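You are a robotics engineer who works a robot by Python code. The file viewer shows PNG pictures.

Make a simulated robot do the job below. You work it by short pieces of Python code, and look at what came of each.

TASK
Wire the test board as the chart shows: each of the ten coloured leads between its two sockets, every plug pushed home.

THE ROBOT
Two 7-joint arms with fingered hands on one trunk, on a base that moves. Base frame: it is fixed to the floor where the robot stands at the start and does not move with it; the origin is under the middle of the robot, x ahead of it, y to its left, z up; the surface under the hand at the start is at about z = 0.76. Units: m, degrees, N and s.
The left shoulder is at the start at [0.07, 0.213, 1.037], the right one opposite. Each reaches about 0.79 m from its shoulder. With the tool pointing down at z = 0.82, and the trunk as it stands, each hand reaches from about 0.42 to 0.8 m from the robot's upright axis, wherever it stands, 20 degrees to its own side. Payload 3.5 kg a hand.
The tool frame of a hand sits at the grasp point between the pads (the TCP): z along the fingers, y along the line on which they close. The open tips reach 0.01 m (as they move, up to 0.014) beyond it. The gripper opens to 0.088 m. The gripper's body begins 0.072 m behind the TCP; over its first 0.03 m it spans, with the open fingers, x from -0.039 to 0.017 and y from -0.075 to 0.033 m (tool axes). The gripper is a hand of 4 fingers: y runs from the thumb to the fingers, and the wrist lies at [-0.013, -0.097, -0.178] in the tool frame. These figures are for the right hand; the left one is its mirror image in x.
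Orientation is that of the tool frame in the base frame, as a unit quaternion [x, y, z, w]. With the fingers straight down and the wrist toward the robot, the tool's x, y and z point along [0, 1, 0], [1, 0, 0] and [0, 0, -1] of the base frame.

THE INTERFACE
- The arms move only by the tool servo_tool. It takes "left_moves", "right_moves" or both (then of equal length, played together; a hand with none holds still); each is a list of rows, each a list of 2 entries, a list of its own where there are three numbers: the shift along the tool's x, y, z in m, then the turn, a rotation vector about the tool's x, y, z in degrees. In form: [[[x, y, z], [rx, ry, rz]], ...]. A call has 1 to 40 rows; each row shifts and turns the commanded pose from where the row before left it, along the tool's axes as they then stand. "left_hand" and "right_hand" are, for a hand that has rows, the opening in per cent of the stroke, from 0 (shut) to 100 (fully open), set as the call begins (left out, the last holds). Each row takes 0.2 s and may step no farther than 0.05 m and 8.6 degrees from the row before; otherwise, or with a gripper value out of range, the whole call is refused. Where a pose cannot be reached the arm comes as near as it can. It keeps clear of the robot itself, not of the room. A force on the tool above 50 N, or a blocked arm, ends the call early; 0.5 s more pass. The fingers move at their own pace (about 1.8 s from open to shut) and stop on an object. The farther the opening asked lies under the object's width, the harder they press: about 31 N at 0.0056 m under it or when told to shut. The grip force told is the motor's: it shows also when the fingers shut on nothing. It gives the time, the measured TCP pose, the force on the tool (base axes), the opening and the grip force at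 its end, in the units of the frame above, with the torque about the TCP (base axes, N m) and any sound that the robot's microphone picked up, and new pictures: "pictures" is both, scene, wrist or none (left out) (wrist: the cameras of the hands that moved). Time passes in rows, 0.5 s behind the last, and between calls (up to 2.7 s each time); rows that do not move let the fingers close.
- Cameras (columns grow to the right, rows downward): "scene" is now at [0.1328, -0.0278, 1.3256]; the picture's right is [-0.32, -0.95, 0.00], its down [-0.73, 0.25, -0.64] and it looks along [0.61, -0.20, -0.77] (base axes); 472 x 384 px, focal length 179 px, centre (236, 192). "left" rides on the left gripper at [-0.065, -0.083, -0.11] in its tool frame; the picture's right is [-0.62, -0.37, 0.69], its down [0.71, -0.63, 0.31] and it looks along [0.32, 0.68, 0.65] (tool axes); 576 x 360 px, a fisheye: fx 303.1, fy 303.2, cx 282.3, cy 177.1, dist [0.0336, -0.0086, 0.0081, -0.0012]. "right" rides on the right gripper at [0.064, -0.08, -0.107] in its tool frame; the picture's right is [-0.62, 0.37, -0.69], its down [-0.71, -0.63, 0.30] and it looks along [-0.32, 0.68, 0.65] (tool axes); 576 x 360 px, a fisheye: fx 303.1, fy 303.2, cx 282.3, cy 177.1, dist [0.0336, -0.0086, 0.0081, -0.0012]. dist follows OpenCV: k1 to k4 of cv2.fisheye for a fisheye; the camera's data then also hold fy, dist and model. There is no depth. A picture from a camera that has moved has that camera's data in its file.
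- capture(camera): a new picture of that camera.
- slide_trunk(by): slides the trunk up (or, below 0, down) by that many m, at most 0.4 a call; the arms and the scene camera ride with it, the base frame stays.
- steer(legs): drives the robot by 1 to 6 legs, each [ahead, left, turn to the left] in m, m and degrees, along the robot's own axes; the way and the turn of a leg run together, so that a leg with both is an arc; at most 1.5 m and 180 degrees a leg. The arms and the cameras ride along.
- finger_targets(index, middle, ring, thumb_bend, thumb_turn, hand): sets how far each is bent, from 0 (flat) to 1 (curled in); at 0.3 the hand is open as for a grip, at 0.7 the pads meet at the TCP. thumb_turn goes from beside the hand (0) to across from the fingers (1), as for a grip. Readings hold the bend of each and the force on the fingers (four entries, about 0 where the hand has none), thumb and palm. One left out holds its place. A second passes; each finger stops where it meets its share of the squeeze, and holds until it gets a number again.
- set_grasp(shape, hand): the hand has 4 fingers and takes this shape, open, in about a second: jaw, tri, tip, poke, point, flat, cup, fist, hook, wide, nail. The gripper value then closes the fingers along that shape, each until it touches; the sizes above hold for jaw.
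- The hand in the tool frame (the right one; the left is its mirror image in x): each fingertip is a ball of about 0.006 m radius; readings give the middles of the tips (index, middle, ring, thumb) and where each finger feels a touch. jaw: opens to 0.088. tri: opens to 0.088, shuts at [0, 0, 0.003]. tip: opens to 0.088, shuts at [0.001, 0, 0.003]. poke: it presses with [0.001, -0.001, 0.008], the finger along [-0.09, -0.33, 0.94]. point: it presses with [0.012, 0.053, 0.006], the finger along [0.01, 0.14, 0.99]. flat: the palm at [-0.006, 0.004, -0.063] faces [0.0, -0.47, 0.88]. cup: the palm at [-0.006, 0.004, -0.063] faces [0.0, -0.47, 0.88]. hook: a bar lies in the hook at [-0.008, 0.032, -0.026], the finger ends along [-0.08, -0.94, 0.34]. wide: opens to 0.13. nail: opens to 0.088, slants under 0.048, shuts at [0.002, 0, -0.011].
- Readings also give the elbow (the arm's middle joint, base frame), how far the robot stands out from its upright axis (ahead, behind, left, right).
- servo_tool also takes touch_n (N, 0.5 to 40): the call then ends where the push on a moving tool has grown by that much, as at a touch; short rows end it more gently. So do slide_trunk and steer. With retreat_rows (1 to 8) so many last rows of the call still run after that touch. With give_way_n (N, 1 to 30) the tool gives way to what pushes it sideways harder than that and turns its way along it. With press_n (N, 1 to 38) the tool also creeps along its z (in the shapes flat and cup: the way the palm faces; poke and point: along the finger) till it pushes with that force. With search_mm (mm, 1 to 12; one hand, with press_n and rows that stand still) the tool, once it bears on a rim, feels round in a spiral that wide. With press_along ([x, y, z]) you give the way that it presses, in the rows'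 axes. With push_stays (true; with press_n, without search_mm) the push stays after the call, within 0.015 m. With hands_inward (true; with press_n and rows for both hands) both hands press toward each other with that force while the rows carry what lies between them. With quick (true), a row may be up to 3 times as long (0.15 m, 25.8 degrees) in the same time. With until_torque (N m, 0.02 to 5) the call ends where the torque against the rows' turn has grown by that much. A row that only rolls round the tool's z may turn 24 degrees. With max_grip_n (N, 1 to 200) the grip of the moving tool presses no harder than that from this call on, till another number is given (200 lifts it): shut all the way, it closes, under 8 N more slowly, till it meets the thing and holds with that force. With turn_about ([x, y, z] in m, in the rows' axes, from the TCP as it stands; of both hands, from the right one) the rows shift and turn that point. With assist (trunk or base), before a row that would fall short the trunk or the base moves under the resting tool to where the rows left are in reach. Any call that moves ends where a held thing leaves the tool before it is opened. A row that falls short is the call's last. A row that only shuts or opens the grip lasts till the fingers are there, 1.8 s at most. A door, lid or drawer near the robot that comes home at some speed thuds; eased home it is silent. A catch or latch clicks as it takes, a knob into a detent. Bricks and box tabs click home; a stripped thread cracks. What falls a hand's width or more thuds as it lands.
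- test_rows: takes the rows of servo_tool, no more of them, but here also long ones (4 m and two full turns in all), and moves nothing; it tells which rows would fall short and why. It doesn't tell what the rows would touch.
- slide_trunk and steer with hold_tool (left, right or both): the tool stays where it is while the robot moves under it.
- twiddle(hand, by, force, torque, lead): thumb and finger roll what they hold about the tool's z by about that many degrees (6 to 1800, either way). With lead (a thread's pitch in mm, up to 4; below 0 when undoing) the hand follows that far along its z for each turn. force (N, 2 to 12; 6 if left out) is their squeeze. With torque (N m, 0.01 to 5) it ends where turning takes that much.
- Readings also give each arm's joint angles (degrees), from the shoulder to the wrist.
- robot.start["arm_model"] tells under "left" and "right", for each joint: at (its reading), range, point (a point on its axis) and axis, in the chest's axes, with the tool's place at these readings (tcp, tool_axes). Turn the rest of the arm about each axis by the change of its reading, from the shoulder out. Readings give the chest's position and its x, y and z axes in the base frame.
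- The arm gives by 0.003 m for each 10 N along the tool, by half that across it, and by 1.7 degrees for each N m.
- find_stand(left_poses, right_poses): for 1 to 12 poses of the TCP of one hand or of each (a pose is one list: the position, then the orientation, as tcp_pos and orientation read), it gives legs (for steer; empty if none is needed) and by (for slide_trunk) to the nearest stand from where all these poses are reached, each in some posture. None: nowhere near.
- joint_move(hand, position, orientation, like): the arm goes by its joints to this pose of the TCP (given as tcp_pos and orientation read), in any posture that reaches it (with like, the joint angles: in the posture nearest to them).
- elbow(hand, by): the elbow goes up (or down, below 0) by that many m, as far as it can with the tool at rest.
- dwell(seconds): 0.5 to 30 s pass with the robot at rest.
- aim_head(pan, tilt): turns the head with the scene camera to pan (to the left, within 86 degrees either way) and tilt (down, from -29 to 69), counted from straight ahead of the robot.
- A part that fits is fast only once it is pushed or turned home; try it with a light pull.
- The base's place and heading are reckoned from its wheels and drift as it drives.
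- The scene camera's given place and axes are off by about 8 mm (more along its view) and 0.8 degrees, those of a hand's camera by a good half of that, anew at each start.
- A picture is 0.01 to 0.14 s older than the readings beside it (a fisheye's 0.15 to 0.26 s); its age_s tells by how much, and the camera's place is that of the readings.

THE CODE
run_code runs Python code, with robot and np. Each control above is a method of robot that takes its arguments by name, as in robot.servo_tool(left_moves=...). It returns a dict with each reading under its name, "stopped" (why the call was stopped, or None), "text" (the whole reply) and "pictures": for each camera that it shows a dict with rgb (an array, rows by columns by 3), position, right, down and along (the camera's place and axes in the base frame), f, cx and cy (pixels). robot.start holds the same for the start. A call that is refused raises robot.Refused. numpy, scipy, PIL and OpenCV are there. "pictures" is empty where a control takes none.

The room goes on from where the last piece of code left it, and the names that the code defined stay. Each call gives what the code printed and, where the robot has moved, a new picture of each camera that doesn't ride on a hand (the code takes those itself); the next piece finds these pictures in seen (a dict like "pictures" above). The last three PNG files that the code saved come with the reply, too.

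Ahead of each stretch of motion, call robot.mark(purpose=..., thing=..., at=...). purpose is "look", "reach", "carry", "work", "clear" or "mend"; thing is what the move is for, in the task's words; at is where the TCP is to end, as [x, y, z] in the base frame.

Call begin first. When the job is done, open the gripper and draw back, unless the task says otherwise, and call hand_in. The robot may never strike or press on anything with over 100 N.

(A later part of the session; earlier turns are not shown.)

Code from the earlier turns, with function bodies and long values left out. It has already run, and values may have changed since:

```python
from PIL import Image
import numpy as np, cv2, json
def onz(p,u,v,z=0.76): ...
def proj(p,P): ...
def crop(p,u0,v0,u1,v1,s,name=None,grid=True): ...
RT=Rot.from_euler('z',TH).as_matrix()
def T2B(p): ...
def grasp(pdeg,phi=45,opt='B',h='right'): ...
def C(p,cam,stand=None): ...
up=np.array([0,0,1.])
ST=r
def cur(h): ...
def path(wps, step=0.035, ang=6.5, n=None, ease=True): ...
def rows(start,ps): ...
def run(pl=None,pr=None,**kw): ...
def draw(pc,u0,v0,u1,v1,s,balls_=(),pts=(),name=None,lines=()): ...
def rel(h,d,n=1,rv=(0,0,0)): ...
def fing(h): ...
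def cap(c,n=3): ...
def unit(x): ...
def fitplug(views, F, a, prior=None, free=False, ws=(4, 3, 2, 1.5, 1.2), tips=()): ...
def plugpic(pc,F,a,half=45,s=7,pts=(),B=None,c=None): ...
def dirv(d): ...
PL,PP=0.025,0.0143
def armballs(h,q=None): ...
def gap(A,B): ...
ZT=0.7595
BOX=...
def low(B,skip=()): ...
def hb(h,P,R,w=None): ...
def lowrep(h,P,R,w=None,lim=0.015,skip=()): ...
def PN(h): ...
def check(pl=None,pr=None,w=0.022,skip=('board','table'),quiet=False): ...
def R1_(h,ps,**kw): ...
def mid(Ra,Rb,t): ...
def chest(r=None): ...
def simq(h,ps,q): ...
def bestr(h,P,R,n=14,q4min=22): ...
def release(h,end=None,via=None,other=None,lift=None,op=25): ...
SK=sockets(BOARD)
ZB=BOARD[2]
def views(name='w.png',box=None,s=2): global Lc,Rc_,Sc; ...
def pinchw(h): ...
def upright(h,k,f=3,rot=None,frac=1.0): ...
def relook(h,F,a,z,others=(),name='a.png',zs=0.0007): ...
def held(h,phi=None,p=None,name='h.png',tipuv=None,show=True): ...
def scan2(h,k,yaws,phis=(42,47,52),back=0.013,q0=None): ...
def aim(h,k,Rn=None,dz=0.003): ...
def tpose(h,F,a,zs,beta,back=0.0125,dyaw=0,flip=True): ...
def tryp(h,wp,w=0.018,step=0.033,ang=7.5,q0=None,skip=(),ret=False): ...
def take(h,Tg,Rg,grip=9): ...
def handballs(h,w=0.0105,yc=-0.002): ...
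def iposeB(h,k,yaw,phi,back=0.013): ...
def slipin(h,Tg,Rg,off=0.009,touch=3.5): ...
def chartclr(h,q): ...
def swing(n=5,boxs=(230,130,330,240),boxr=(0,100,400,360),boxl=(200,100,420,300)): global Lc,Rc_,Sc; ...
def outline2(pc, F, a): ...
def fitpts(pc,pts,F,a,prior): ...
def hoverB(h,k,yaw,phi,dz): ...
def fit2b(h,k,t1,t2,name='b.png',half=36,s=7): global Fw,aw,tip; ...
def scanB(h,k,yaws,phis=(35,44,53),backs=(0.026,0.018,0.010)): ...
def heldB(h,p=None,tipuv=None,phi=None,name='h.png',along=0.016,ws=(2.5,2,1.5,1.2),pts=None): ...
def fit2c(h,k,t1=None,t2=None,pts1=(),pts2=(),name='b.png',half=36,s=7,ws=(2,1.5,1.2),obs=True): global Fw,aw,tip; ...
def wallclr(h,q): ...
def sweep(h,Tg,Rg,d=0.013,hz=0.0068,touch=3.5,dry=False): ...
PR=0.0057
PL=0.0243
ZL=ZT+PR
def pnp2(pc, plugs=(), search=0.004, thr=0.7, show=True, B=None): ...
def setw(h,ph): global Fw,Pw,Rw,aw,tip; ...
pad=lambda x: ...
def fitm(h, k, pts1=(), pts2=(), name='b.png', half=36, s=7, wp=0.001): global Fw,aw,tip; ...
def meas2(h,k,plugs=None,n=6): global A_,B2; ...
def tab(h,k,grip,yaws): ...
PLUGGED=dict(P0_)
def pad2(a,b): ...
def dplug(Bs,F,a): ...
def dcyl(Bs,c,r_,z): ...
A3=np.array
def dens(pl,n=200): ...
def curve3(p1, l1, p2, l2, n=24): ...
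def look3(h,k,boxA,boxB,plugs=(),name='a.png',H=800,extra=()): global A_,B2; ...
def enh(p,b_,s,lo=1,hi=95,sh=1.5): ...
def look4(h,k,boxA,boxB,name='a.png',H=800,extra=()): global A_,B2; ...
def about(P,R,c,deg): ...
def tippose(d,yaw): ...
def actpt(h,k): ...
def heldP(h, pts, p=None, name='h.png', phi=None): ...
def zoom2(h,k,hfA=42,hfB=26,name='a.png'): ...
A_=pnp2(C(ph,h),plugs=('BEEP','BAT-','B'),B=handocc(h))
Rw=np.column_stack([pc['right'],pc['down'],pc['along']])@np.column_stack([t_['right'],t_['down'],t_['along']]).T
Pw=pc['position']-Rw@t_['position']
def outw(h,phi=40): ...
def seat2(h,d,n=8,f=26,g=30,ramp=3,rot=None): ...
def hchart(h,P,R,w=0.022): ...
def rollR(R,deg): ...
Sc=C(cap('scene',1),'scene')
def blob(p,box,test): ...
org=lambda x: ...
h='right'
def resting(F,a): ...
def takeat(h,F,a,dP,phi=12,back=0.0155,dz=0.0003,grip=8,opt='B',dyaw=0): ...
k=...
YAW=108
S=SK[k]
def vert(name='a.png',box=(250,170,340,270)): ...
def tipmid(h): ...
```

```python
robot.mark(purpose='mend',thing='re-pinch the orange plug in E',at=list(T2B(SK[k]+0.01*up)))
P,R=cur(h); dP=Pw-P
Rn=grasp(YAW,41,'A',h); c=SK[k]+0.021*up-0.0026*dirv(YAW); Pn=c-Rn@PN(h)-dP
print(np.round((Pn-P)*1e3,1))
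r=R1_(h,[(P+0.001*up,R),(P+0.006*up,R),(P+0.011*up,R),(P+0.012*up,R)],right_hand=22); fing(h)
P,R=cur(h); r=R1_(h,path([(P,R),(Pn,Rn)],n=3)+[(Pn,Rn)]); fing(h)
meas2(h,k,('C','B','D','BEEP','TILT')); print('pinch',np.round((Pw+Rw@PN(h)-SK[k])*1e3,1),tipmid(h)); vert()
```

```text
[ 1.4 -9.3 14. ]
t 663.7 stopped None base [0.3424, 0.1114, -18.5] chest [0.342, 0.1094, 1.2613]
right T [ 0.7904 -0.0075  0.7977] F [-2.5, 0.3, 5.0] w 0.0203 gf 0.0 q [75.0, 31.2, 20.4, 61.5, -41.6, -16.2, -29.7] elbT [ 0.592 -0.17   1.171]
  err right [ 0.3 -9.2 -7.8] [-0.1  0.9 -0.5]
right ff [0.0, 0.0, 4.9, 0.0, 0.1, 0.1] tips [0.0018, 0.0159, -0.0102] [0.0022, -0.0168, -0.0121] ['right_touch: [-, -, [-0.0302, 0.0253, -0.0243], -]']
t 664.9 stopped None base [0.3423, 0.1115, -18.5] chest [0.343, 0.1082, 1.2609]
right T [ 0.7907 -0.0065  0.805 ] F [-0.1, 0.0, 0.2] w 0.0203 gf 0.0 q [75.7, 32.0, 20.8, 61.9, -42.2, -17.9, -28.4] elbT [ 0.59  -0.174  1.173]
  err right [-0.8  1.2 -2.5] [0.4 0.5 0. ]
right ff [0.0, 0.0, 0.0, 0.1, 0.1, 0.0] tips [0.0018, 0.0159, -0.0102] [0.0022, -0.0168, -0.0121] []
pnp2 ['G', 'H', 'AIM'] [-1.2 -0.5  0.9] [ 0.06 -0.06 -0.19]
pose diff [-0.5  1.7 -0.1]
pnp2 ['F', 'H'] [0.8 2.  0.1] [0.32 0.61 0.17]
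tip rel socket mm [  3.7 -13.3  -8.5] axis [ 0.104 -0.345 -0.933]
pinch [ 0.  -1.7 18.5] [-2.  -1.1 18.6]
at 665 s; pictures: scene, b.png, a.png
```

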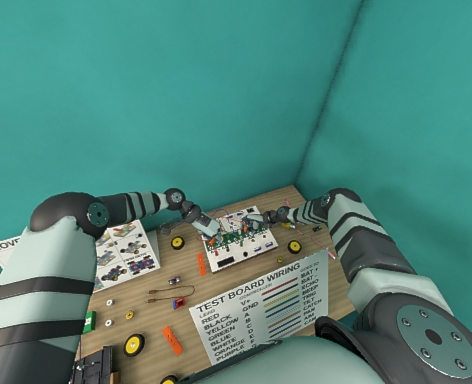

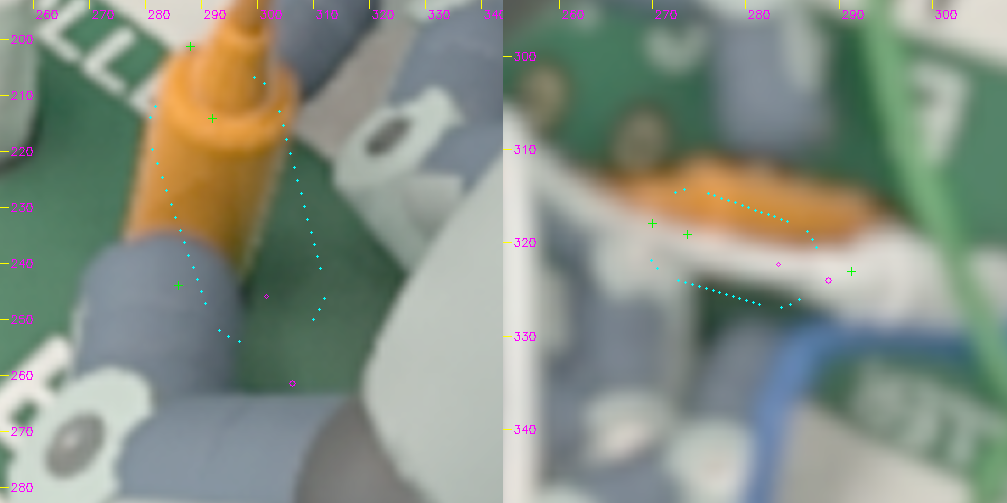

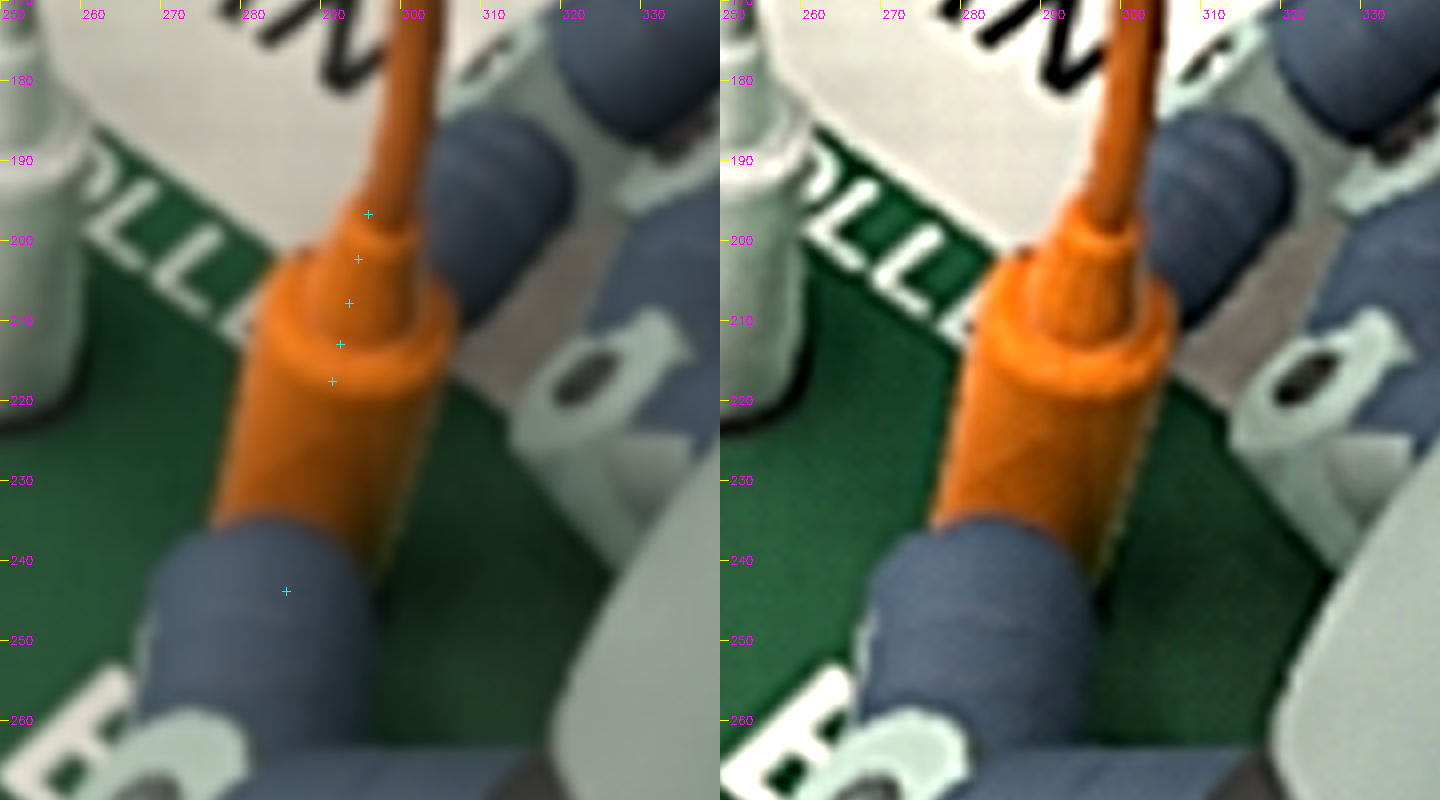

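```python
r=R1_(h,rel(h,0.0022*up+0.0005*dirv(YAW+90),1)*4,right_hand=0,max_grip_n=14); fing(h); print('outward, up',outw(h),'F',np.round(RT.T@np.array(ST[h+'_mean force']),1))
meas2(h,k,('C','B','D','BEEP','TILT')); print(tipmid(h)); vert()
```

```text
t 666.8 stopped None base [0.3423, 0.1114, -18.5] chest [0.3431, 0.1077, 1.2609]
right T [ 0.7882 -0.0075  0.8053] F [-0.4, -0.4, -0.5] w 0.0068 gf 14.2 q [76.4, 32.2, 20.3, 63.0, -42.2, -17.5, -28.7] elbT [ 0.589 -0.175  1.176]
  err right [-2.1 -0.8 -1.9] [0. 0. 0.]
right ff [11.7, 0.1, 0.0, 0.0, 11.7, 0.0] tips [0.0065, 0.0077, -0.0097] [0.0015, -0.0121, -0.0138] ['right_touch: [[0.0037, 0.004, -0.0083], -, -, [0.0015, -0.0071, -0.0085]]']
outward, up [ 1.2 -3.4] F [ 0.1 -0.4  0.1]
pnp2 ['G', 'H', 'AIM'] [-1.2 -1.2  0.6] [ 0.06 -0.04 -0.13]
pose diff [1.6 2.6 1.8]
pnp2 ['E', 'H'] [-1.   0.9  0.5] [0.23 0.19 0.29]
tip rel socket mm [  3.3 -13.4  -6.3] axis [ 0.105 -0.345 -0.933]
[-0.9  1.2 22.6]
at 667 s; pictures: scene, b.png, a.png
```

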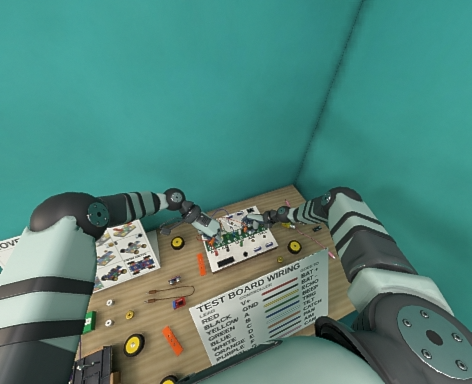

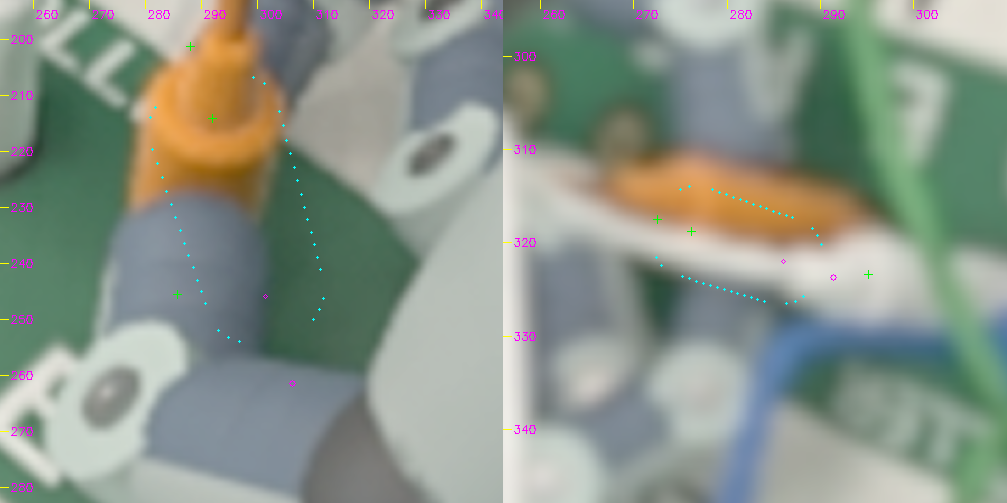

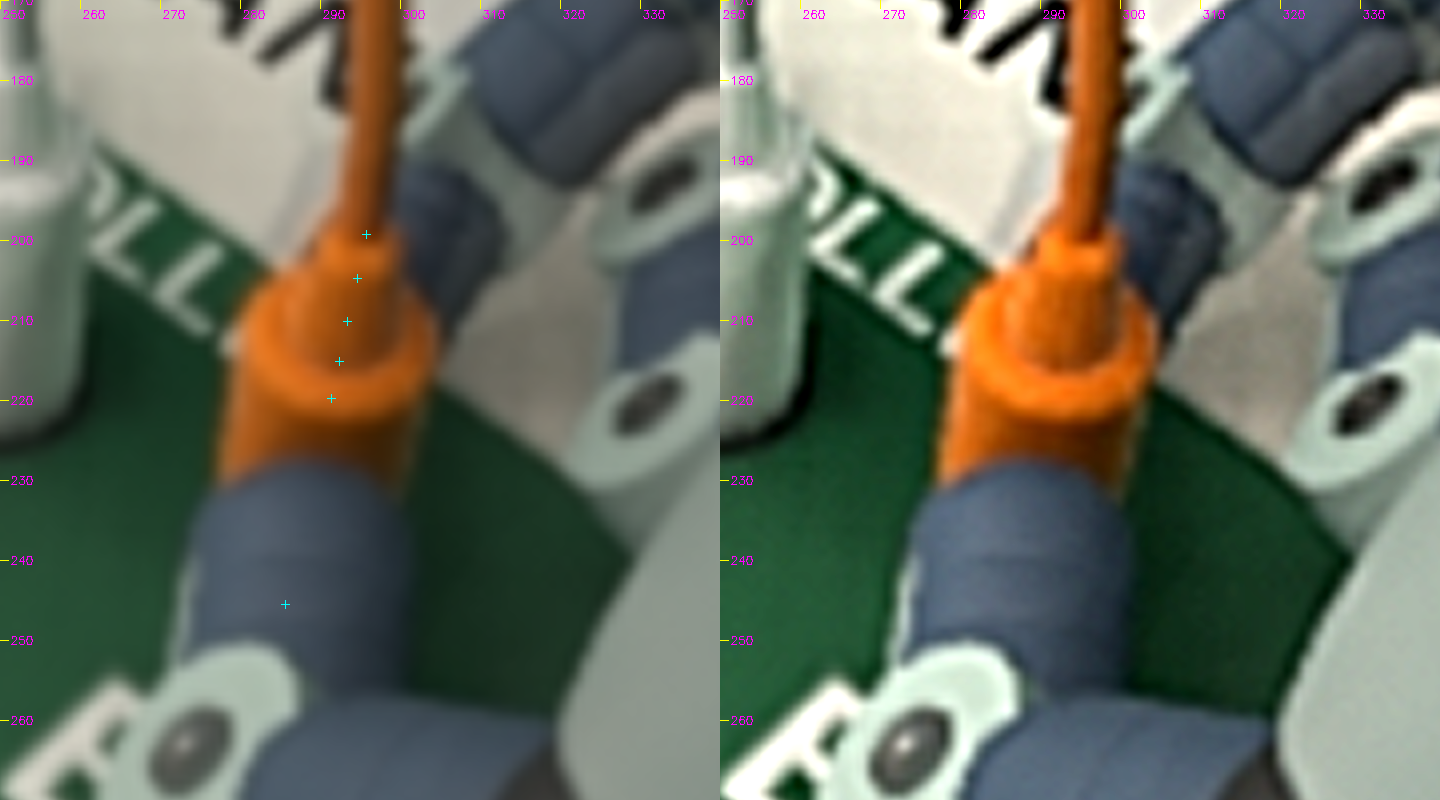

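```python
robot.mark(purpose='work',thing='push the orange plug home in E',at=list(T2B(SK[k]+0.002*up)))
r=seat2(h,-0.002*dirv(YAW)+A3([-0.001,0,0]),n=7,f=25,g=30,ramp=3); meas2(h,k,('C','B','D','BEEP','TILT')); print(tipmid(h)); vert()
```

```text
t 668.7 stopped None base [0.3423, 0.1114, -18.5] chest [0.3398, 0.1101, 1.2609]
right T [ 0.7914 -0.01    0.7948] F [-2.3, -0.9, 22.4] w 0.0062 gf 30.0 q [71.2, 31.3, 23.3, 55.4, -43.8, -20.4, -26.9] elbT [ 0.584 -0.172  1.152]
  err right [  3.6  -0.6 -10.5] [ 0.5 -0.7  0.2]
right ff [28.6, 0.0, 0.3, 0.0, 31.8, 0.0] tips [0.0034, 0.0073, -0.0113] [0.0074, -0.012, -0.0117] ['right_touch: [[0.003, 0.0035, -0.0058], -, -, [0.0062, -0.0085, -0.0069]]']
['heard: snap'] moved mm [  3.2  -2.5 -10.5] F (T) [-2.  -1.5 22.4] outw [ 2.8 -4.4]
pnp2 ['G', 'H', 'AIM'] [-1.3 -2.   0.4] [ 0.07 -0.03 -0.16]
pose diff [0.9 3.3 1.9]
pnp2 ['E', 'F'] [-0.4  0.3  0.5] [0.14 0.06 0.09]
tip rel socket mm [  6.1 -15.  -16.8] axis [ 0.118 -0.336 -0.934]
[-2.2 -0.4 13. ]
at 669 s; pictures: scene, b.png, a.png
```

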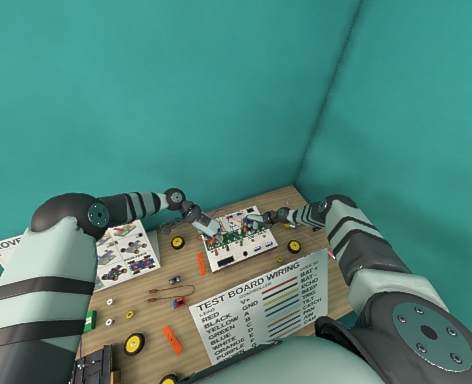

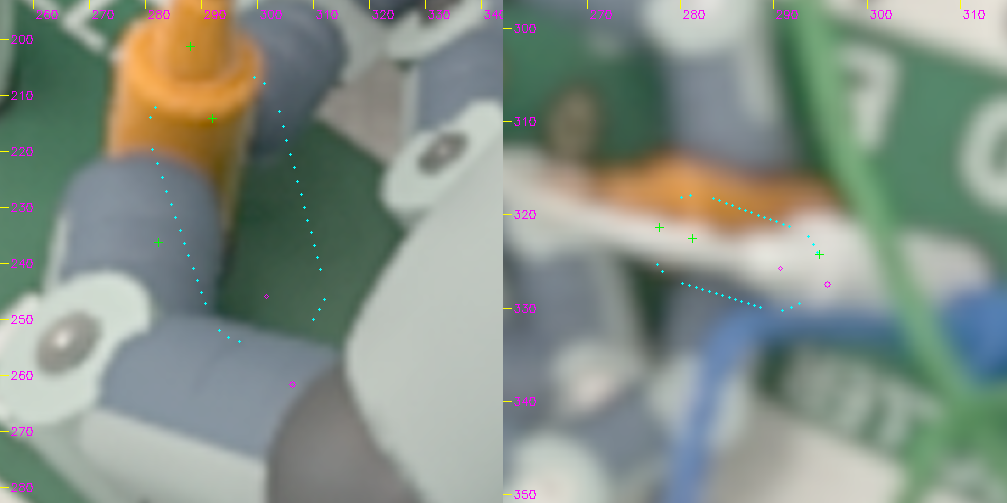

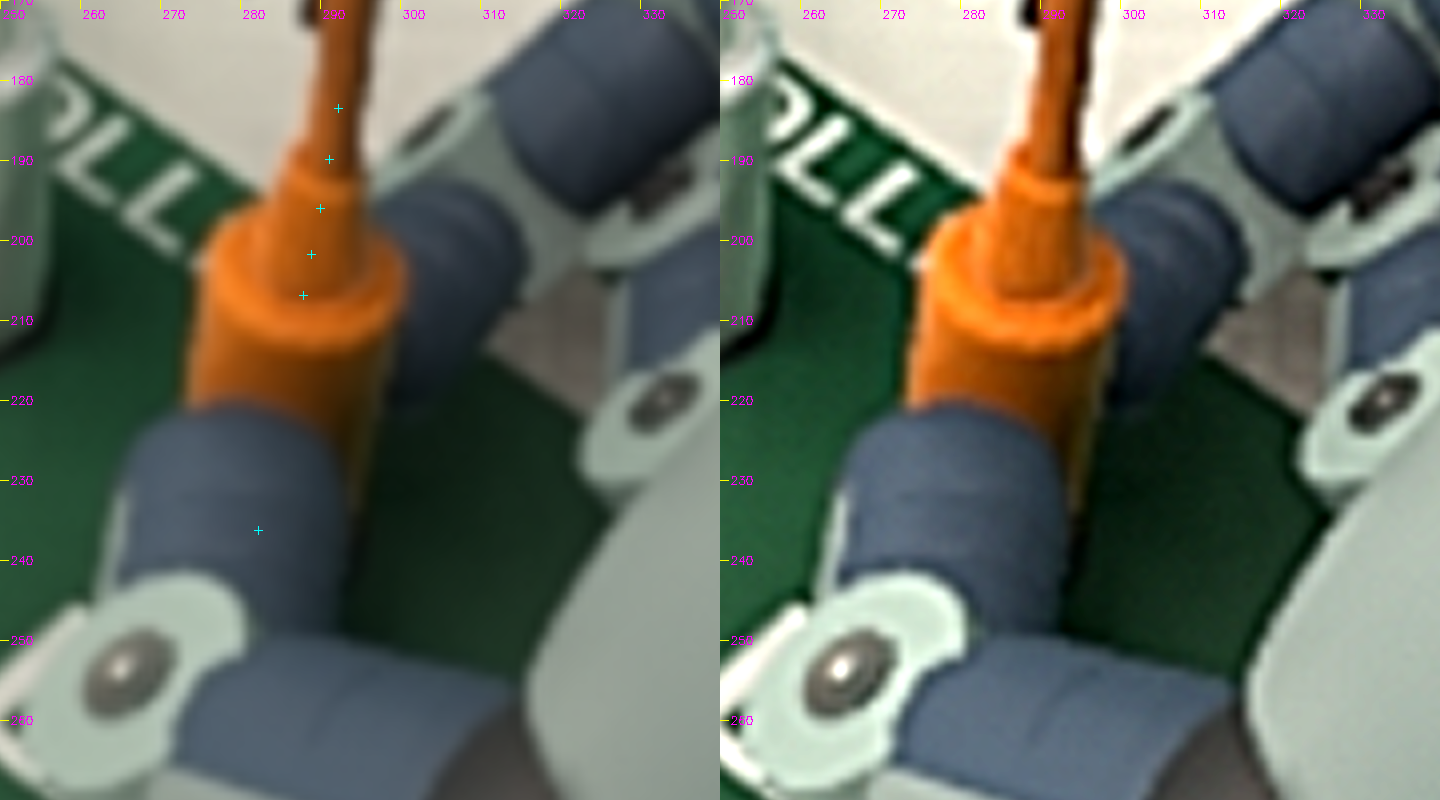

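```python
PLUGGED['E']='orange'
Cc,Rc=chest(); print(Cc)
def laypose(c,pin,b_,ro=0):
    R=rollR(grasp(pin,b_,'A','left'),ro); Pp=A3([c[0],c[1],ZB+0.0065])-R@PN('left'); m=low(hb('left',Pp,R,0.012))['board'][0]
    return Pp+max(0,-m)*up,R,max(0,-m)
for dz in (0,-0.06,-0.10):
    CH=(Cc+dz*up,Rc)
    for c,pin in (((0.755,-0.06),240),((0.75,-0.05),220),((0.76,-0.065),260)):
        s=''
        for b_,ro in ((-10,0),(10,0),(25,0),(10,-15)):
            Pp,Rp,lift=laypose(c,pin,b_,ro); cc,q=bestr('left',Pp,Rp,n=8,q4min=8)
            s+='\n    b%d r%d lift %.3f arm %.3f %s %s'%(b_,ro,lift,cc,None if q is None else np.round(q),{k_:v for k_,v in lowrep('left',Pp,Rp,0.02).items() if k_!='board'})
        print(dz,c,pin,s)
CH=None
```

```text
[0.29663679 0.19897906 1.2609    ]
0 (0.755, -0.06) 240 
    b-10 r0 lift 0.000 arm -1.000 None {}
    b10 r0 lift 0.000 arm -1.000 None {}
    b25 r0 lift 0.000 arm -1.000 None {'E': (0.007, 11)}
    b10 r-15 lift 0.007 arm -0.003 [ 48. -16.  79.  46.  -1.  36. -90.] {}
0 (0.75, -0.05) 220 
    b-10 r0 lift 0.000 arm -1.000 None {}
    b10 r0 lift 0.000 arm -1.000 None {}
    b25 r0 lift 0.000 arm -1.000 None {'E': (0.007, 7)}
    b10 r-15 lift 0.007 arm 0.056 [ 67. -18.  46.  49.  -1.  15. -59.] {}
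0 (0.76, -0.065) 260 
    b-10 r0 lift 0.000 arm -1.000 None {}
    b10 r0 lift 0.000 arm -1.000 None {}
    b25 r0 lift 0.000 arm -1.000 None {'E': (-0.0, 11)}
    b10 r-15 lift 0.007 arm -1.000 None {}
-0.06 (0.755, -0.06) 240 
    b-10 r0 lift 0.000 arm -1.000 None {}
    b10 r0 lift 0.000 arm 0.011 [ 59. -19.  92.  47.  33.  36. -77.] {}
    b25 r0 lift 0.000 arm 0.058 [ 71. -16.  65.  53.  21.  12. -43.] {'E': (0.007, 11)}
    b10 r-15 lift 0.007 arm -0.002 [  48.  -10.   92.   63.    2.   46. -100.] {}
-0.06 (0.75, -0.05) 220 
    b-10 r0 lift 0.000 arm -1.000 None {}
    b10 r0 lift 0.000 arm -1.000 None {}
    b25 r0 lift 0.000 arm 0.065 [ 76. -18.  49.  46.   9. -12. -45.] {'E': (0.007, 7)}
    b10 r-15 lift 0.007 arm 0.072 [ 78. -14.  49.  65.   4.  20. -54.] {}
-0.06 (0.76, -0.065) 260 
    b-10 r0 lift 0.000 arm -1.000 None {}
    b10 r0 lift 0.000 arm -1.000 None {}
    b25 r0 lift 0.000 arm -0.018 [ 43. -15. 107.  55.  12.  47. -86.] {'E': (-0.0, 11)}
    b10 r-15 lift 0.007 arm -1.000 None {}
-0.1 (0.755, -0.06) 240 
    b-10 r0 lift 0.000 arm -1.000 None {}
    b10 r0 lift 0.000 arm -0.000 [ 54. -16. 108.  56.  36.  48. -89.] {}
    b25 r0 lift 0.000 arm 0.063 [ 85. -18.  53.  62.  18.  10. -24.] {'E': (0.007, 11)}
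    b10 r-15 lift 0.007 arm -0.005 [  46.   -9.  101.   71.    4.   53. -108.] {}
-0.1 (0.75, -0.05) 220 
    b-10 r0 lift 0.000 arm 0.005 [ 63. -19.  95.  55.  42.  45. -97.] {}
    b10 r0 lift 0.000 arm -1.000 None {}
    b25 r0 lift 0.000 arm 0.062 [ 83. -16.  52.  55.  11. -10. -42.] {'E': (0.007, 7)}
    b10 r-15 lift 0.007 arm 0.076 [ 85. -13.  52.  72.   8.  22. -50.] {}
-0.1 (0.76, -0.065) 260 
    b-10 r0 lift 0.000 arm -1.000 None {}
    b10 r0 lift 0.000 arm -1.000 None {}
    b25 r0 lift 0.000 arm -0.024 [ 41. -14. 116.  64.  13.  55. -94.] {'E': (-0.0, 11)}
    b10 r-15 lift 0.007 arm -1.000 None {}
at 669 s; pictures: none, as the robot has not moved
```

```python
P,R=cur('left')
for c,pin,b_,ro in (((0.762,-0.055),222,12,-12),((0.762,-0.058),228,15,-13),((0.76,-0.058),215,12,-12),((0.765,-0.06),222,15,-16)):
    Pp,Rp,lift=laypose(c,pin,b_,ro); print(c,pin,b_,ro,'lift %.3f'%lift,np.round(Pp,3),lowrep('left',Pp,Rp,0.02))
    wp=[(P,R),(A3([0.725,0.04,0.965]),mid(R,Rp,0.5)),(A3([0.745,-0.045,0.915]),mid(R,Rp,0.92)),(Pp+0.035*up,Rp),(Pp,Rp)]
    ps=tryp('left',wp,step=0.018,w=0.008); print('    ',robot.test_rows(left_moves=rows(cur('left'),ps))['text'][:200].split('\n')[0])
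```

```text
(0.762, -0.055) 222 12 -12 lift 0.006 [ 0.765 -0.058  0.798] {'board': (-0.001, 17), 'E': (0.014, 39)}
20 rows {'chart': 0.056} {'board': 0.0, 'E': 0.014} end [ 66. -22.  42.  41.   1.   8. -52.] lim [ 62.   1. 105.  39.  34.  67.  91.] dq 7 
     every row is in reach
(0.762, -0.058) 228 15 -13 lift 0.006 [ 0.765 -0.061  0.799] {'board': (-0.001, 17)}
20 rows {'chart': 0.052} {'board': 0.0} end [ 66. -22.  42.  42.   1.  14. -46.] lim [ 62.   1. 105.  40.  34.  66.  91.] dq 7 
     every row is in reach
(0.76, -0.058) 215 12 -12 lift 0.006 [ 0.762 -0.061  0.798] {'board': (-0.001, 17)}
20 rows {'chart': 0.051} {'board': 0.0} end [ 64. -22.  44.  35.   0.  -1. -60.] lim [ 63.   1. 103.  33.  34.  66.  91.] dq 7 
     every row is in reach
(0.765, -0.06) 222 15 -16 lift 0.008 [ 0.768 -0.064  0.8  ] {'board': (-0.001, 17), 'E': (0.014, 39)}
20 rows {'chart': 0.048} {'board': 0.001, 'E': 0.014} end [ 65. -22.  39.  39.  -5.   9. -49.] lim [ 63.   1. 108.  37.  34.  66.  91.] dq 7 
     every row is in reach
at 669 s; pictures: scene
```

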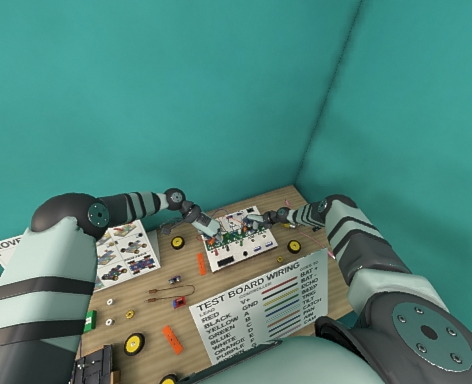

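```python
Pp,Rp,lift=laypose((0.765,-0.056),228,14,-12)
P,R=cur('right'); Rt=grasp(92,33,'A'); end=(A3([0.835,-0.18,0.862]),Rt)
pr=release('right',end,[(P+A3([0.008,-0.04,0.04]),mid(R,Rt,0.15))])
P,R=cur('left'); wp=[(P,R),(A3([0.725,0.04,0.965]),mid(R,Rp,0.5)),(A3([0.747,-0.045,0.915]),mid(R,Rp,0.92)),(Pp+0.03*up,Rp)]
pl=[(P,R)]*4+tryp('left',wp,step=0.018,w=0.008); pl,pr=pad2(pl,pr); check(pl,pr)
t=robot.test_rows(left_moves=rows(cur('left'),pl),right_moves=rows(cur('right'),pr))['text']; print(t[:100])
g_=min(gap(armballs('left',ql),armballs('right',qr)) for ql,qr in zip(simq('left',pl,ST['left_joint angles'])[0],simq('right',pr,ST['right_joint angles'])[0])); print(g_)
if t.startswith('every') and g_>0.02:
    robot.mark(purpose='carry',thing='other orange plug to where the right hand can take it',at=list(T2B(Pp)))
    r=run(pl,pr,right_hand=25); fing('left'); views('w.png',box=(190,170,300,280))
```

```text
t 669.3 stopped None base [0.3424, 0.1115, -18.5] chest [0.3429, 0.109, 1.2624]
right T [ 0.7922 -0.0097  0.7965] F [3.1, -1.8, 5.6] w 0.0042 gf 30.0 q [72.7, 31.7, 22.3, 57.7, -43.6, -19.5, -27.5] elbT [ 0.588 -0.174  1.16 ]
  err right [ 0.7  0.3 -7.7] [-0.   0.1  0.1]
right ff [28.9, 0.0, 0.0, 0.0, 26.7, 0.0] tips [0.003, 0.0088, -0.0103] [0.0075, -0.0121, -0.0117] ['right_touch: [[0.0023, 0.004, -0.0049], -, -, [0.0064, -0.0085, -0.0069]]']
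19 rows {'chart': 0.075} {} end [ 75. -22.  40.  52.   4.  17. -38.] lim [ 61.   1. 107.  50.  34.  67.  91.] dq 7 
left 23 rows; near: {} end q [ 75. -22.  40.  52.   4.  17. -38.] 
right 23 rows; near: {'chart': 0.046, 'TILT': 0.01, 'E': 0.007} end q [ 84.  45.  17.  54. -38. -22. -22.] 
arm gap 0.104
every row is in reach
left fingertips at the last pose, as now bent (base frame): [[0.723, -0.273, 0
0.10395555899185761
t 675.6 stopped None base [0.3423, 0.1115, -18.5] chest [0.3428, 0.1077, 1.2617]
left T [ 0.7666 -0.0611  0.829 ] F [-0.1, -0.9, 0.3] w 0.0063 gf 4.7 q [72.7, -18.5, 48.3, 54.1, 6.1, 18.5, -47.7] elbT [0.623 0.285 1.164]
right T [ 0.8317 -0.179   0.86  ] F [0.5, -0.8, 0.1] w 0.0228 gf 0.1 q [86.6, 44.6, 14.6, 57.8, -37.9, -21.0, -22.0] elbT [ 0.558 -0.229  1.221]
  err left [-1.3 -2.1  1. ] [ 0.2 -0.1 -0.1]
  err right [-3.3  1.  -2. ] [-0.3  0.8 -0.1]
left ff [4.3, 0.0, 0.1, 0.1, 4.3, 0.0] tips [-0.003, 0.0067, -0.0113] [-0.0034, -0.0124, -0.0109] ['left_touch: [[-0.002, 0.0033, -0.0094], -, -, [-0.0028, -0.0082, -0.0102]]']
at 676 s; pictures: scene, w.png
```

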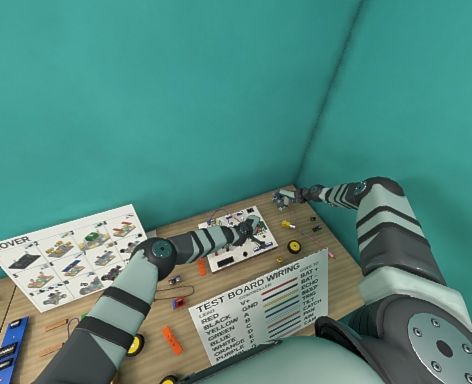

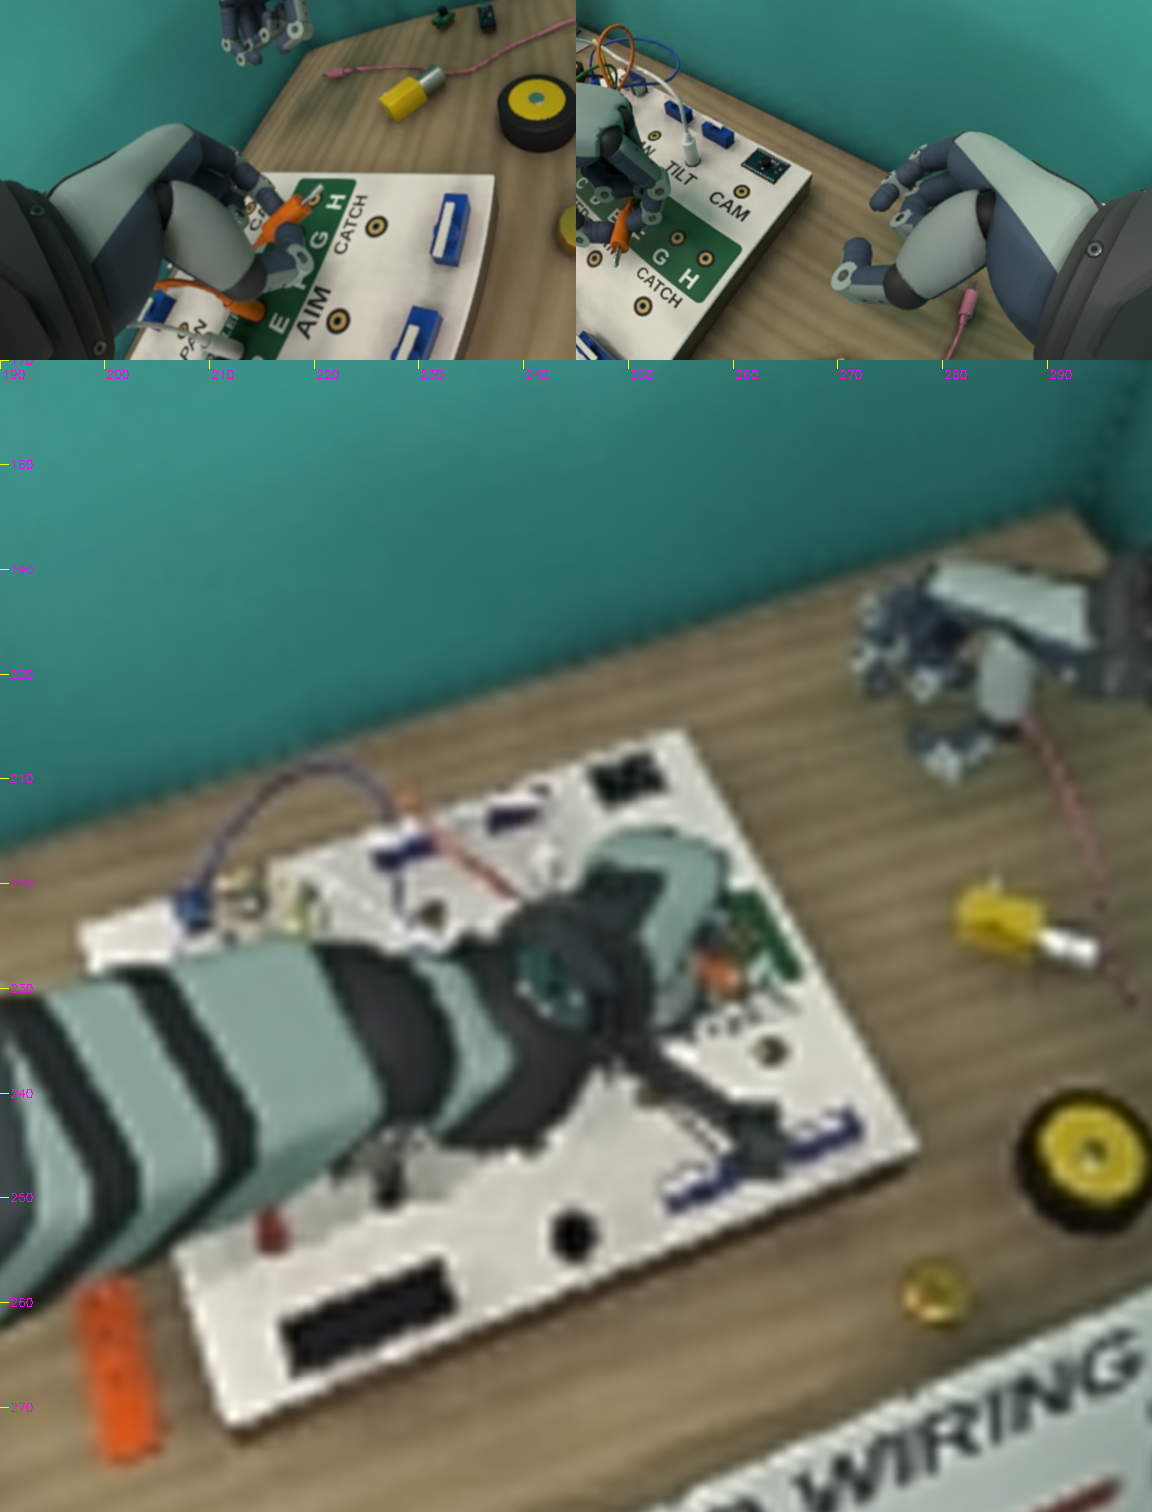

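```python
P,R=cur('left'); ps=path([(P,R),(Pp+0.008*up,Rp)],step=0.007,ease=False)+[(Pp+(0.008-0.002*i)*up,Rp) for i in range(1,7)]
r=R1_('left',ps,touch_n=2); fing('left'); print(cur('left')[0]-Pp)
a_=cap('left'); b_=cap('right'); Image.fromarray(np.hstack([crop(a_,200,140,400,340,3),crop(b_,0,150,200,350,3)])).save('a.png')
```

```text
t 678.7 stopped stopped in row 10 (left hand): the force on the tool changed by as much as was asked; the commanded pose now lies on the row's line, as far along as the tool got base [0.3423, 0.1115, -18.5] chest [0.3425, 0.1078, 1.2617]
left T [ 0.7685 -0.058   0.7937] F [0.2, -0.4, 1.5] w 0.0063 gf 4.6 q [65.8, -20.9, 44.9, 43.6, 2.7, 14.4, -49.1] elbT [0.606 0.275 1.132]
  err left [ 0.6  1.1 -0.3] [-0.2  0.2  0.2]
left ff [4.0, 0.0, 0.1, 0.1, 4.3, 0.1] tips [-0.0026, 0.0081, -0.0097] [-0.0025, -0.012, -0.0119] ['left_touch: [[-0.002, 0.0043, -0.0099], -, -, [-0.0028, -0.0077, -0.0105]]']
[ 0.00057855  0.00106522 -0.00428875]
at 679 s; pictures: scene, a.png
```

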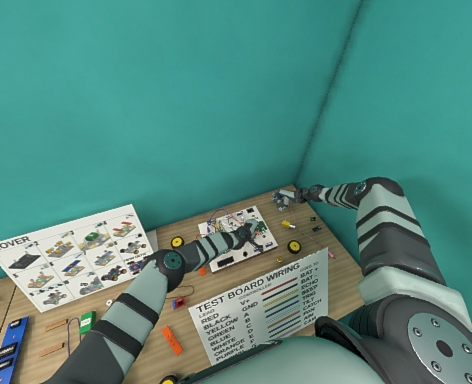

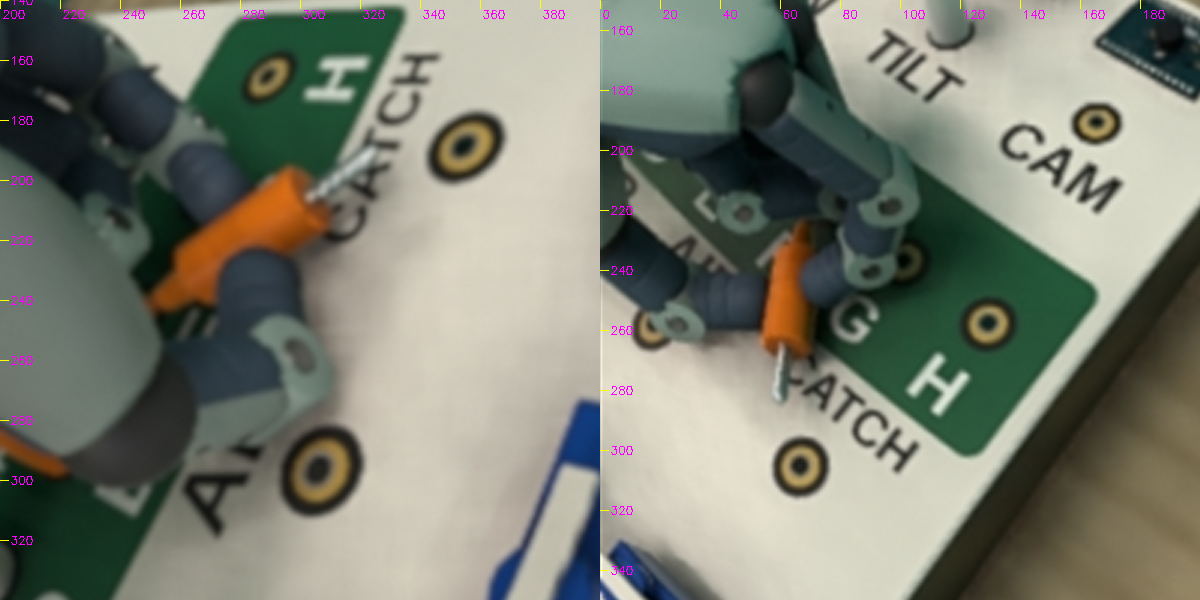

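```python
P,R=cur('left'); Rt=rollR(grasp(180,20,'A','left'),-12); tg=A3([0.68,0.26,0.97])
robot.mark(purpose='clear',thing='let go of the orange plug',at=list(T2B(tg)))
ps=[(P,R),(P+0.001*up,R),(P+0.002*up,R)]+tryp('left',[(P+0.002*up,R),(P+A3([-0.002,0.002,0.04]),R),(A3([0.745,-0.035,0.92]),mid(R,Rt,0.1)),(A3([0.71,0.08,0.975]),mid(R,Rt,0.5)),(tg,Rt)],step=0.026,w=0.022)
t=robot.test_rows(left_moves=rows(cur('left'),ps))['text']; print(t[:100])
if t.startswith('every'):
    r=R1_('left',ps,left_hand=25); views('w.png',box=(20,270,200,384))
```

```text
19 rows {'chart': 0.067} {'board': 0.01, 'E': 0.014} end [110.  36.  31. 107.  -5. -33. -88.] lim [60.  3. 92. 35. 73. 82. 84.] dq 8 
every row is in reach
left fingertips at the last pose, as now bent (base frame): [[0.725, 0.059, 0.
t 684.4 stopped None base [0.3423, 0.1115, -18.5] chest [0.343, 0.1086, 1.2585]
left T [0.681  0.2602 0.9748] F [0.1, 0.8, 1.0] w 0.023 gf 0.0 q [112.2, 36.1, 30.3, 108.0, -5.1, -33.2, -87.8] elbT [0.622 0.56  1.329]
  err left [1.  0.2 4.8] [-0.1 -0.2 -0. ]
at 684 s; pictures: scene, w.png
```

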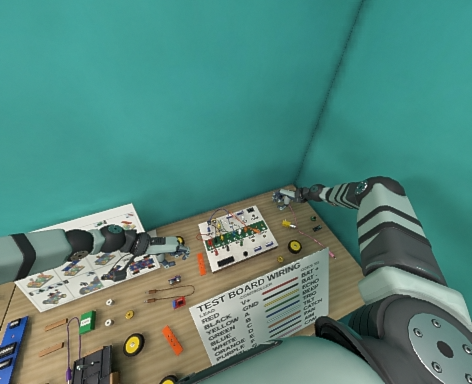

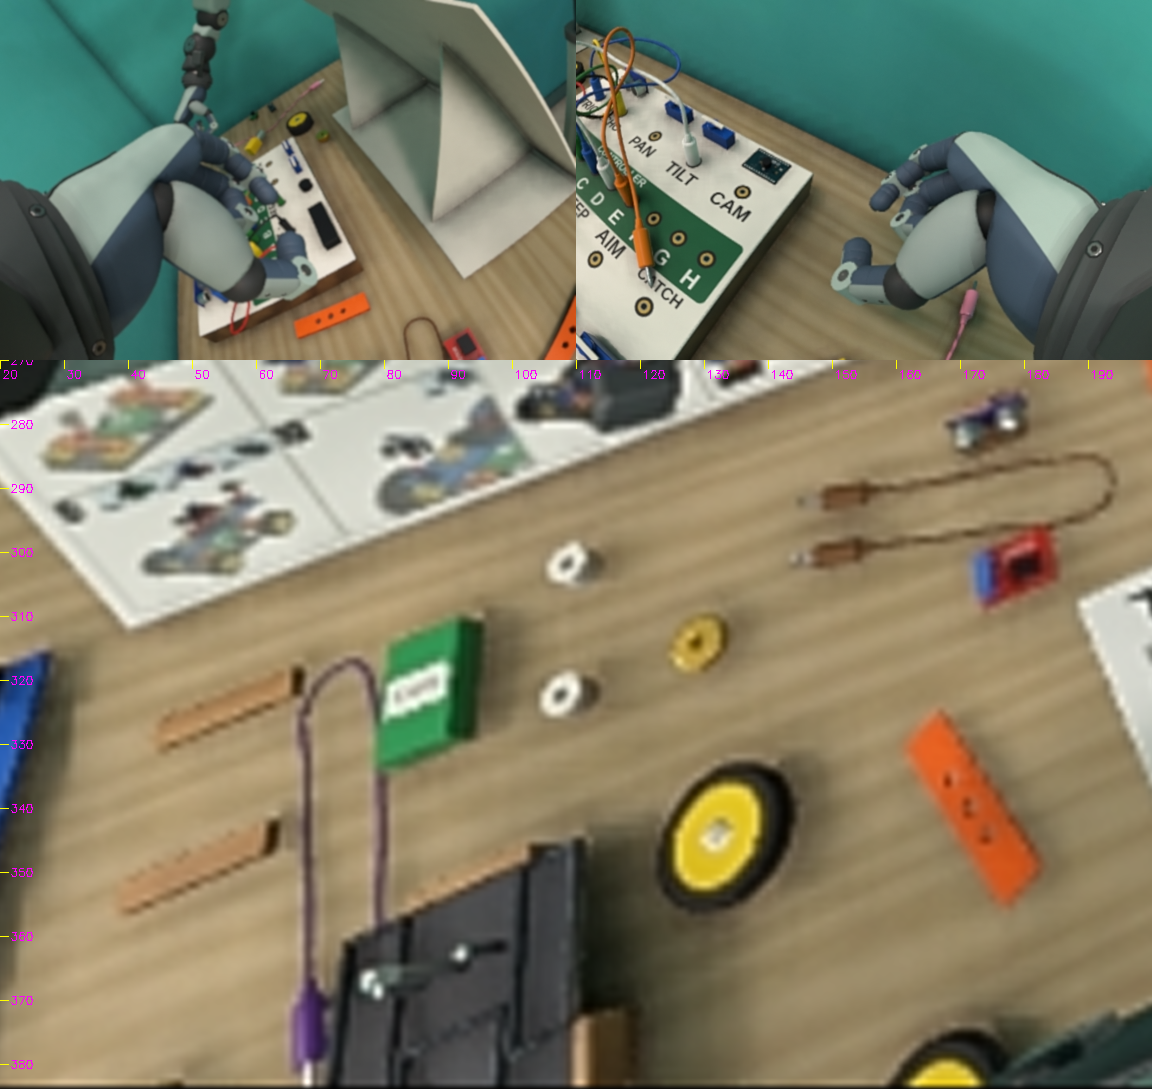

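```python
h='right'; ph=cap(h,5); pc=pnp2(C(ph,h),('TILT','E')); z=ZB+PR
r0=onz(pc,66,232,z); t0=onz(pc,77,287,z); print(r0,t0,np.linalg.norm(t0-r0)); a=unit(t0-r0); F=t0-PP*a
F,a,q=fitplug([(pc,None)],F,a,prior=resting,ws=(3,2,1.5,1.2)); print(F,np.degrees(np.arctan2(a[1],a[0])),a[2],q)
Image.fromarray(np.hstack([plugpic(pc,F,a,40,8,pts=[F-PL*a,F-(PL+.0085)*a])[:639],enh(pc,(30,215,110,295),8)[:639]])).save('a.png'); pcO3=pc
print('purple',onz(Sc,68,381,ZL),onz(Sc,68,369.5,ZL),'cord2',onz(Sc,79.3,358,ZT),'loop',onz(Sc,74,317,ZT))
for zz in (0.80,0.82,0.84): print(zz,[np.round(onz(Sc,*uv,zz)[:2],3) for uv in ((73.5,361),(111,345),(110,383),(70.5,383))])
print('brown',[np.round(onz(Sc,*uv,ZL)[:2],3) for uv in ((148.5,291.5),(155.5,290.5),(147.5,300.5),(154.5,299.5))])
```

```text
pnp2 ['F', 'G', 'H', 'AIM', 'CATCH', 'PAN', 'CAM'] [-1.4 -2.4 -0.1] [ 0.23 -0.26 -0.23]
[ 0.77549929 -0.04225741  0.8016192 ] [ 0.75106977 -0.0787554   0.8016192 ] 0.04391930395930461
[ 0.75857702 -0.06553015  0.80149611] -125.33564921930852 -0.19579876407493257 [(21, 18)]
purple [0.53875194 0.67068863 0.7652    ] [0.56697431 0.67546784 0.7652    ] cord2 [0.58490731 0.6506431  0.7595    ] loop [0.7142464 0.6852821 0.7595   ]
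0.8 [array([0.576, 0.641]), array([0.575, 0.538]), array([0.486, 0.536]), array([0.527, 0.641])]
0.82 [array([0.573, 0.628]), array([0.572, 0.528]), array([0.485, 0.526]), array([0.525, 0.628])]
0.84 [array([0.569, 0.615]), array([0.568, 0.518]), array([0.484, 0.516]), array([0.523, 0.615])]
brown [array([0.7  , 0.429]), array([0.694, 0.403]), array([0.67 , 0.434]), array([0.664, 0.41 ])]
at 684 s; pictures: a.png
```

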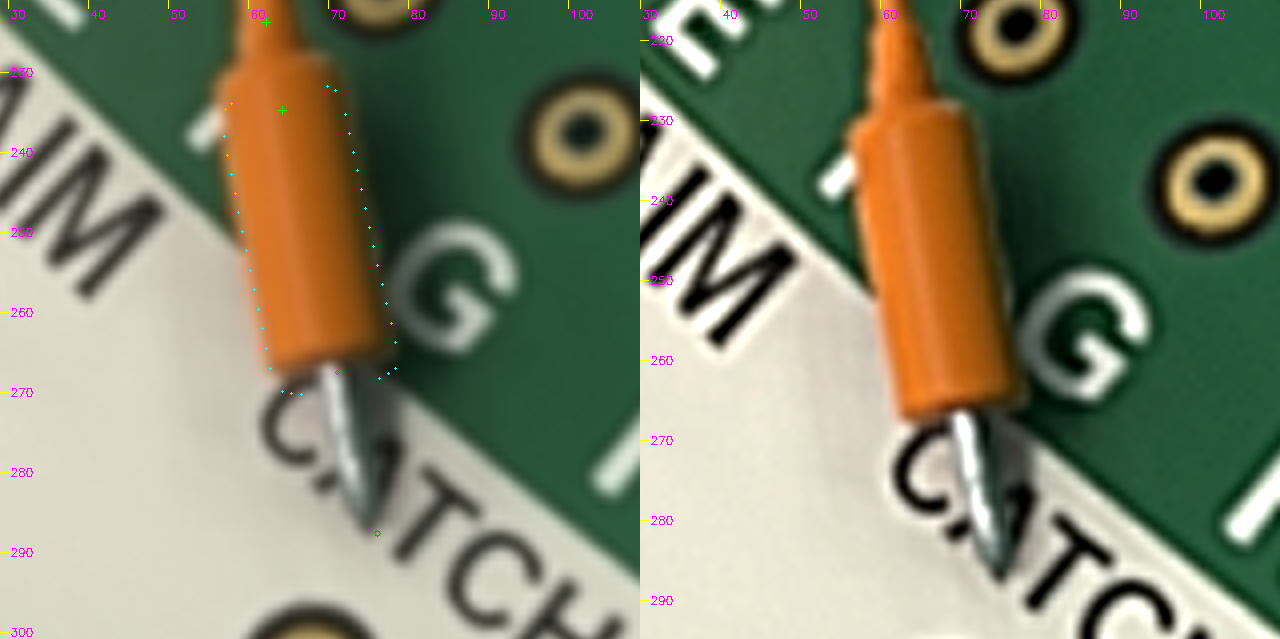

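```python
F,a,e=fitpts(pc,[(PP,(75.2,287)),(0,(70,265.8)),(-PL,(63.7,230)),(-PL-0.0085,(61.3,217.5))],F,a,resting); print(F,np.degrees(np.arctan2(a[1],a[0])),a[2],e)
Rg=grasp(np.degrees(np.arctan2(a[1],a[0])),8,'B'); Tg=F-0.0155*a-Rg@PN(h); print(Tg,lowrep(h,Tg,Rg,0.022,lim=0.03))
P,R=cur(h); pr=tryp(h,[(P,R),(A3([0.79,-0.10,0.86]),mid(R,Rg,0.65)),(Tg+0.026*up,Rg)],step=0.014,ang=5.5)
BOX['jig']=[0.40,0.578,0.525,0.64,0.83]; BOX['lipo']=[0.655,0.73,0.615,0.665,0.785]
P,R=cur('left'); Rt=grasp(190,20,'A','left'); tg=A3([0.56,0.68,0.90]); pl=tryp('left',[(P,R),(A3([0.64,0.48,0.97]),mid(R,Rt,0.6)),(tg,Rt)],step=0.035)
pl,pr=pad2(pl,pr); check(pl,pr); print(robot.test_rows(left_moves=rows(cur('left'),pl),right_moves=rows(cur('right'),pr))['text'][:200])
```

```text
[ 0.75869994 -0.06623409  0.80483888] -131.72191933358897 -0.49664456604135404 [-0.4 -0.5  0.6  0.3 -0.7  0.1  0.4  0.   0.1 -0. ]
[ 0.76669589 -0.06027174  0.80214816] {'board': (0.01, 17)}
13 rows {} {} end [97.  5. 25. 94. 54. 22. 38.] lim [ 61.  28. 122.  41.  30.  86. 134.] dq 10 
15 rows {} {} end [ 128.   64.  -22.   80.    3.  -66. -134.] lim [ 30.  61. 118.  34.  77.  49.  38.] dq 5 
left 15 rows; near: {} end q [ 128.   64.  -22.   80.    3.  -66. -134.] 
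right 15 rows; near: {} end q [97.  5. 25. 94. 54. 22. 38.] 
arm gap 0.286
every row is in reach
left fingertips at the last pose, as now bent (base frame): [[0.724, 0.484, 0.907], [0.745, 0.502, 0.932], [0.761, 0.504, 0.934], [0.728, 0.519, 0.908]]
right fingertips at the l
at 684 s; pictures: scene
```

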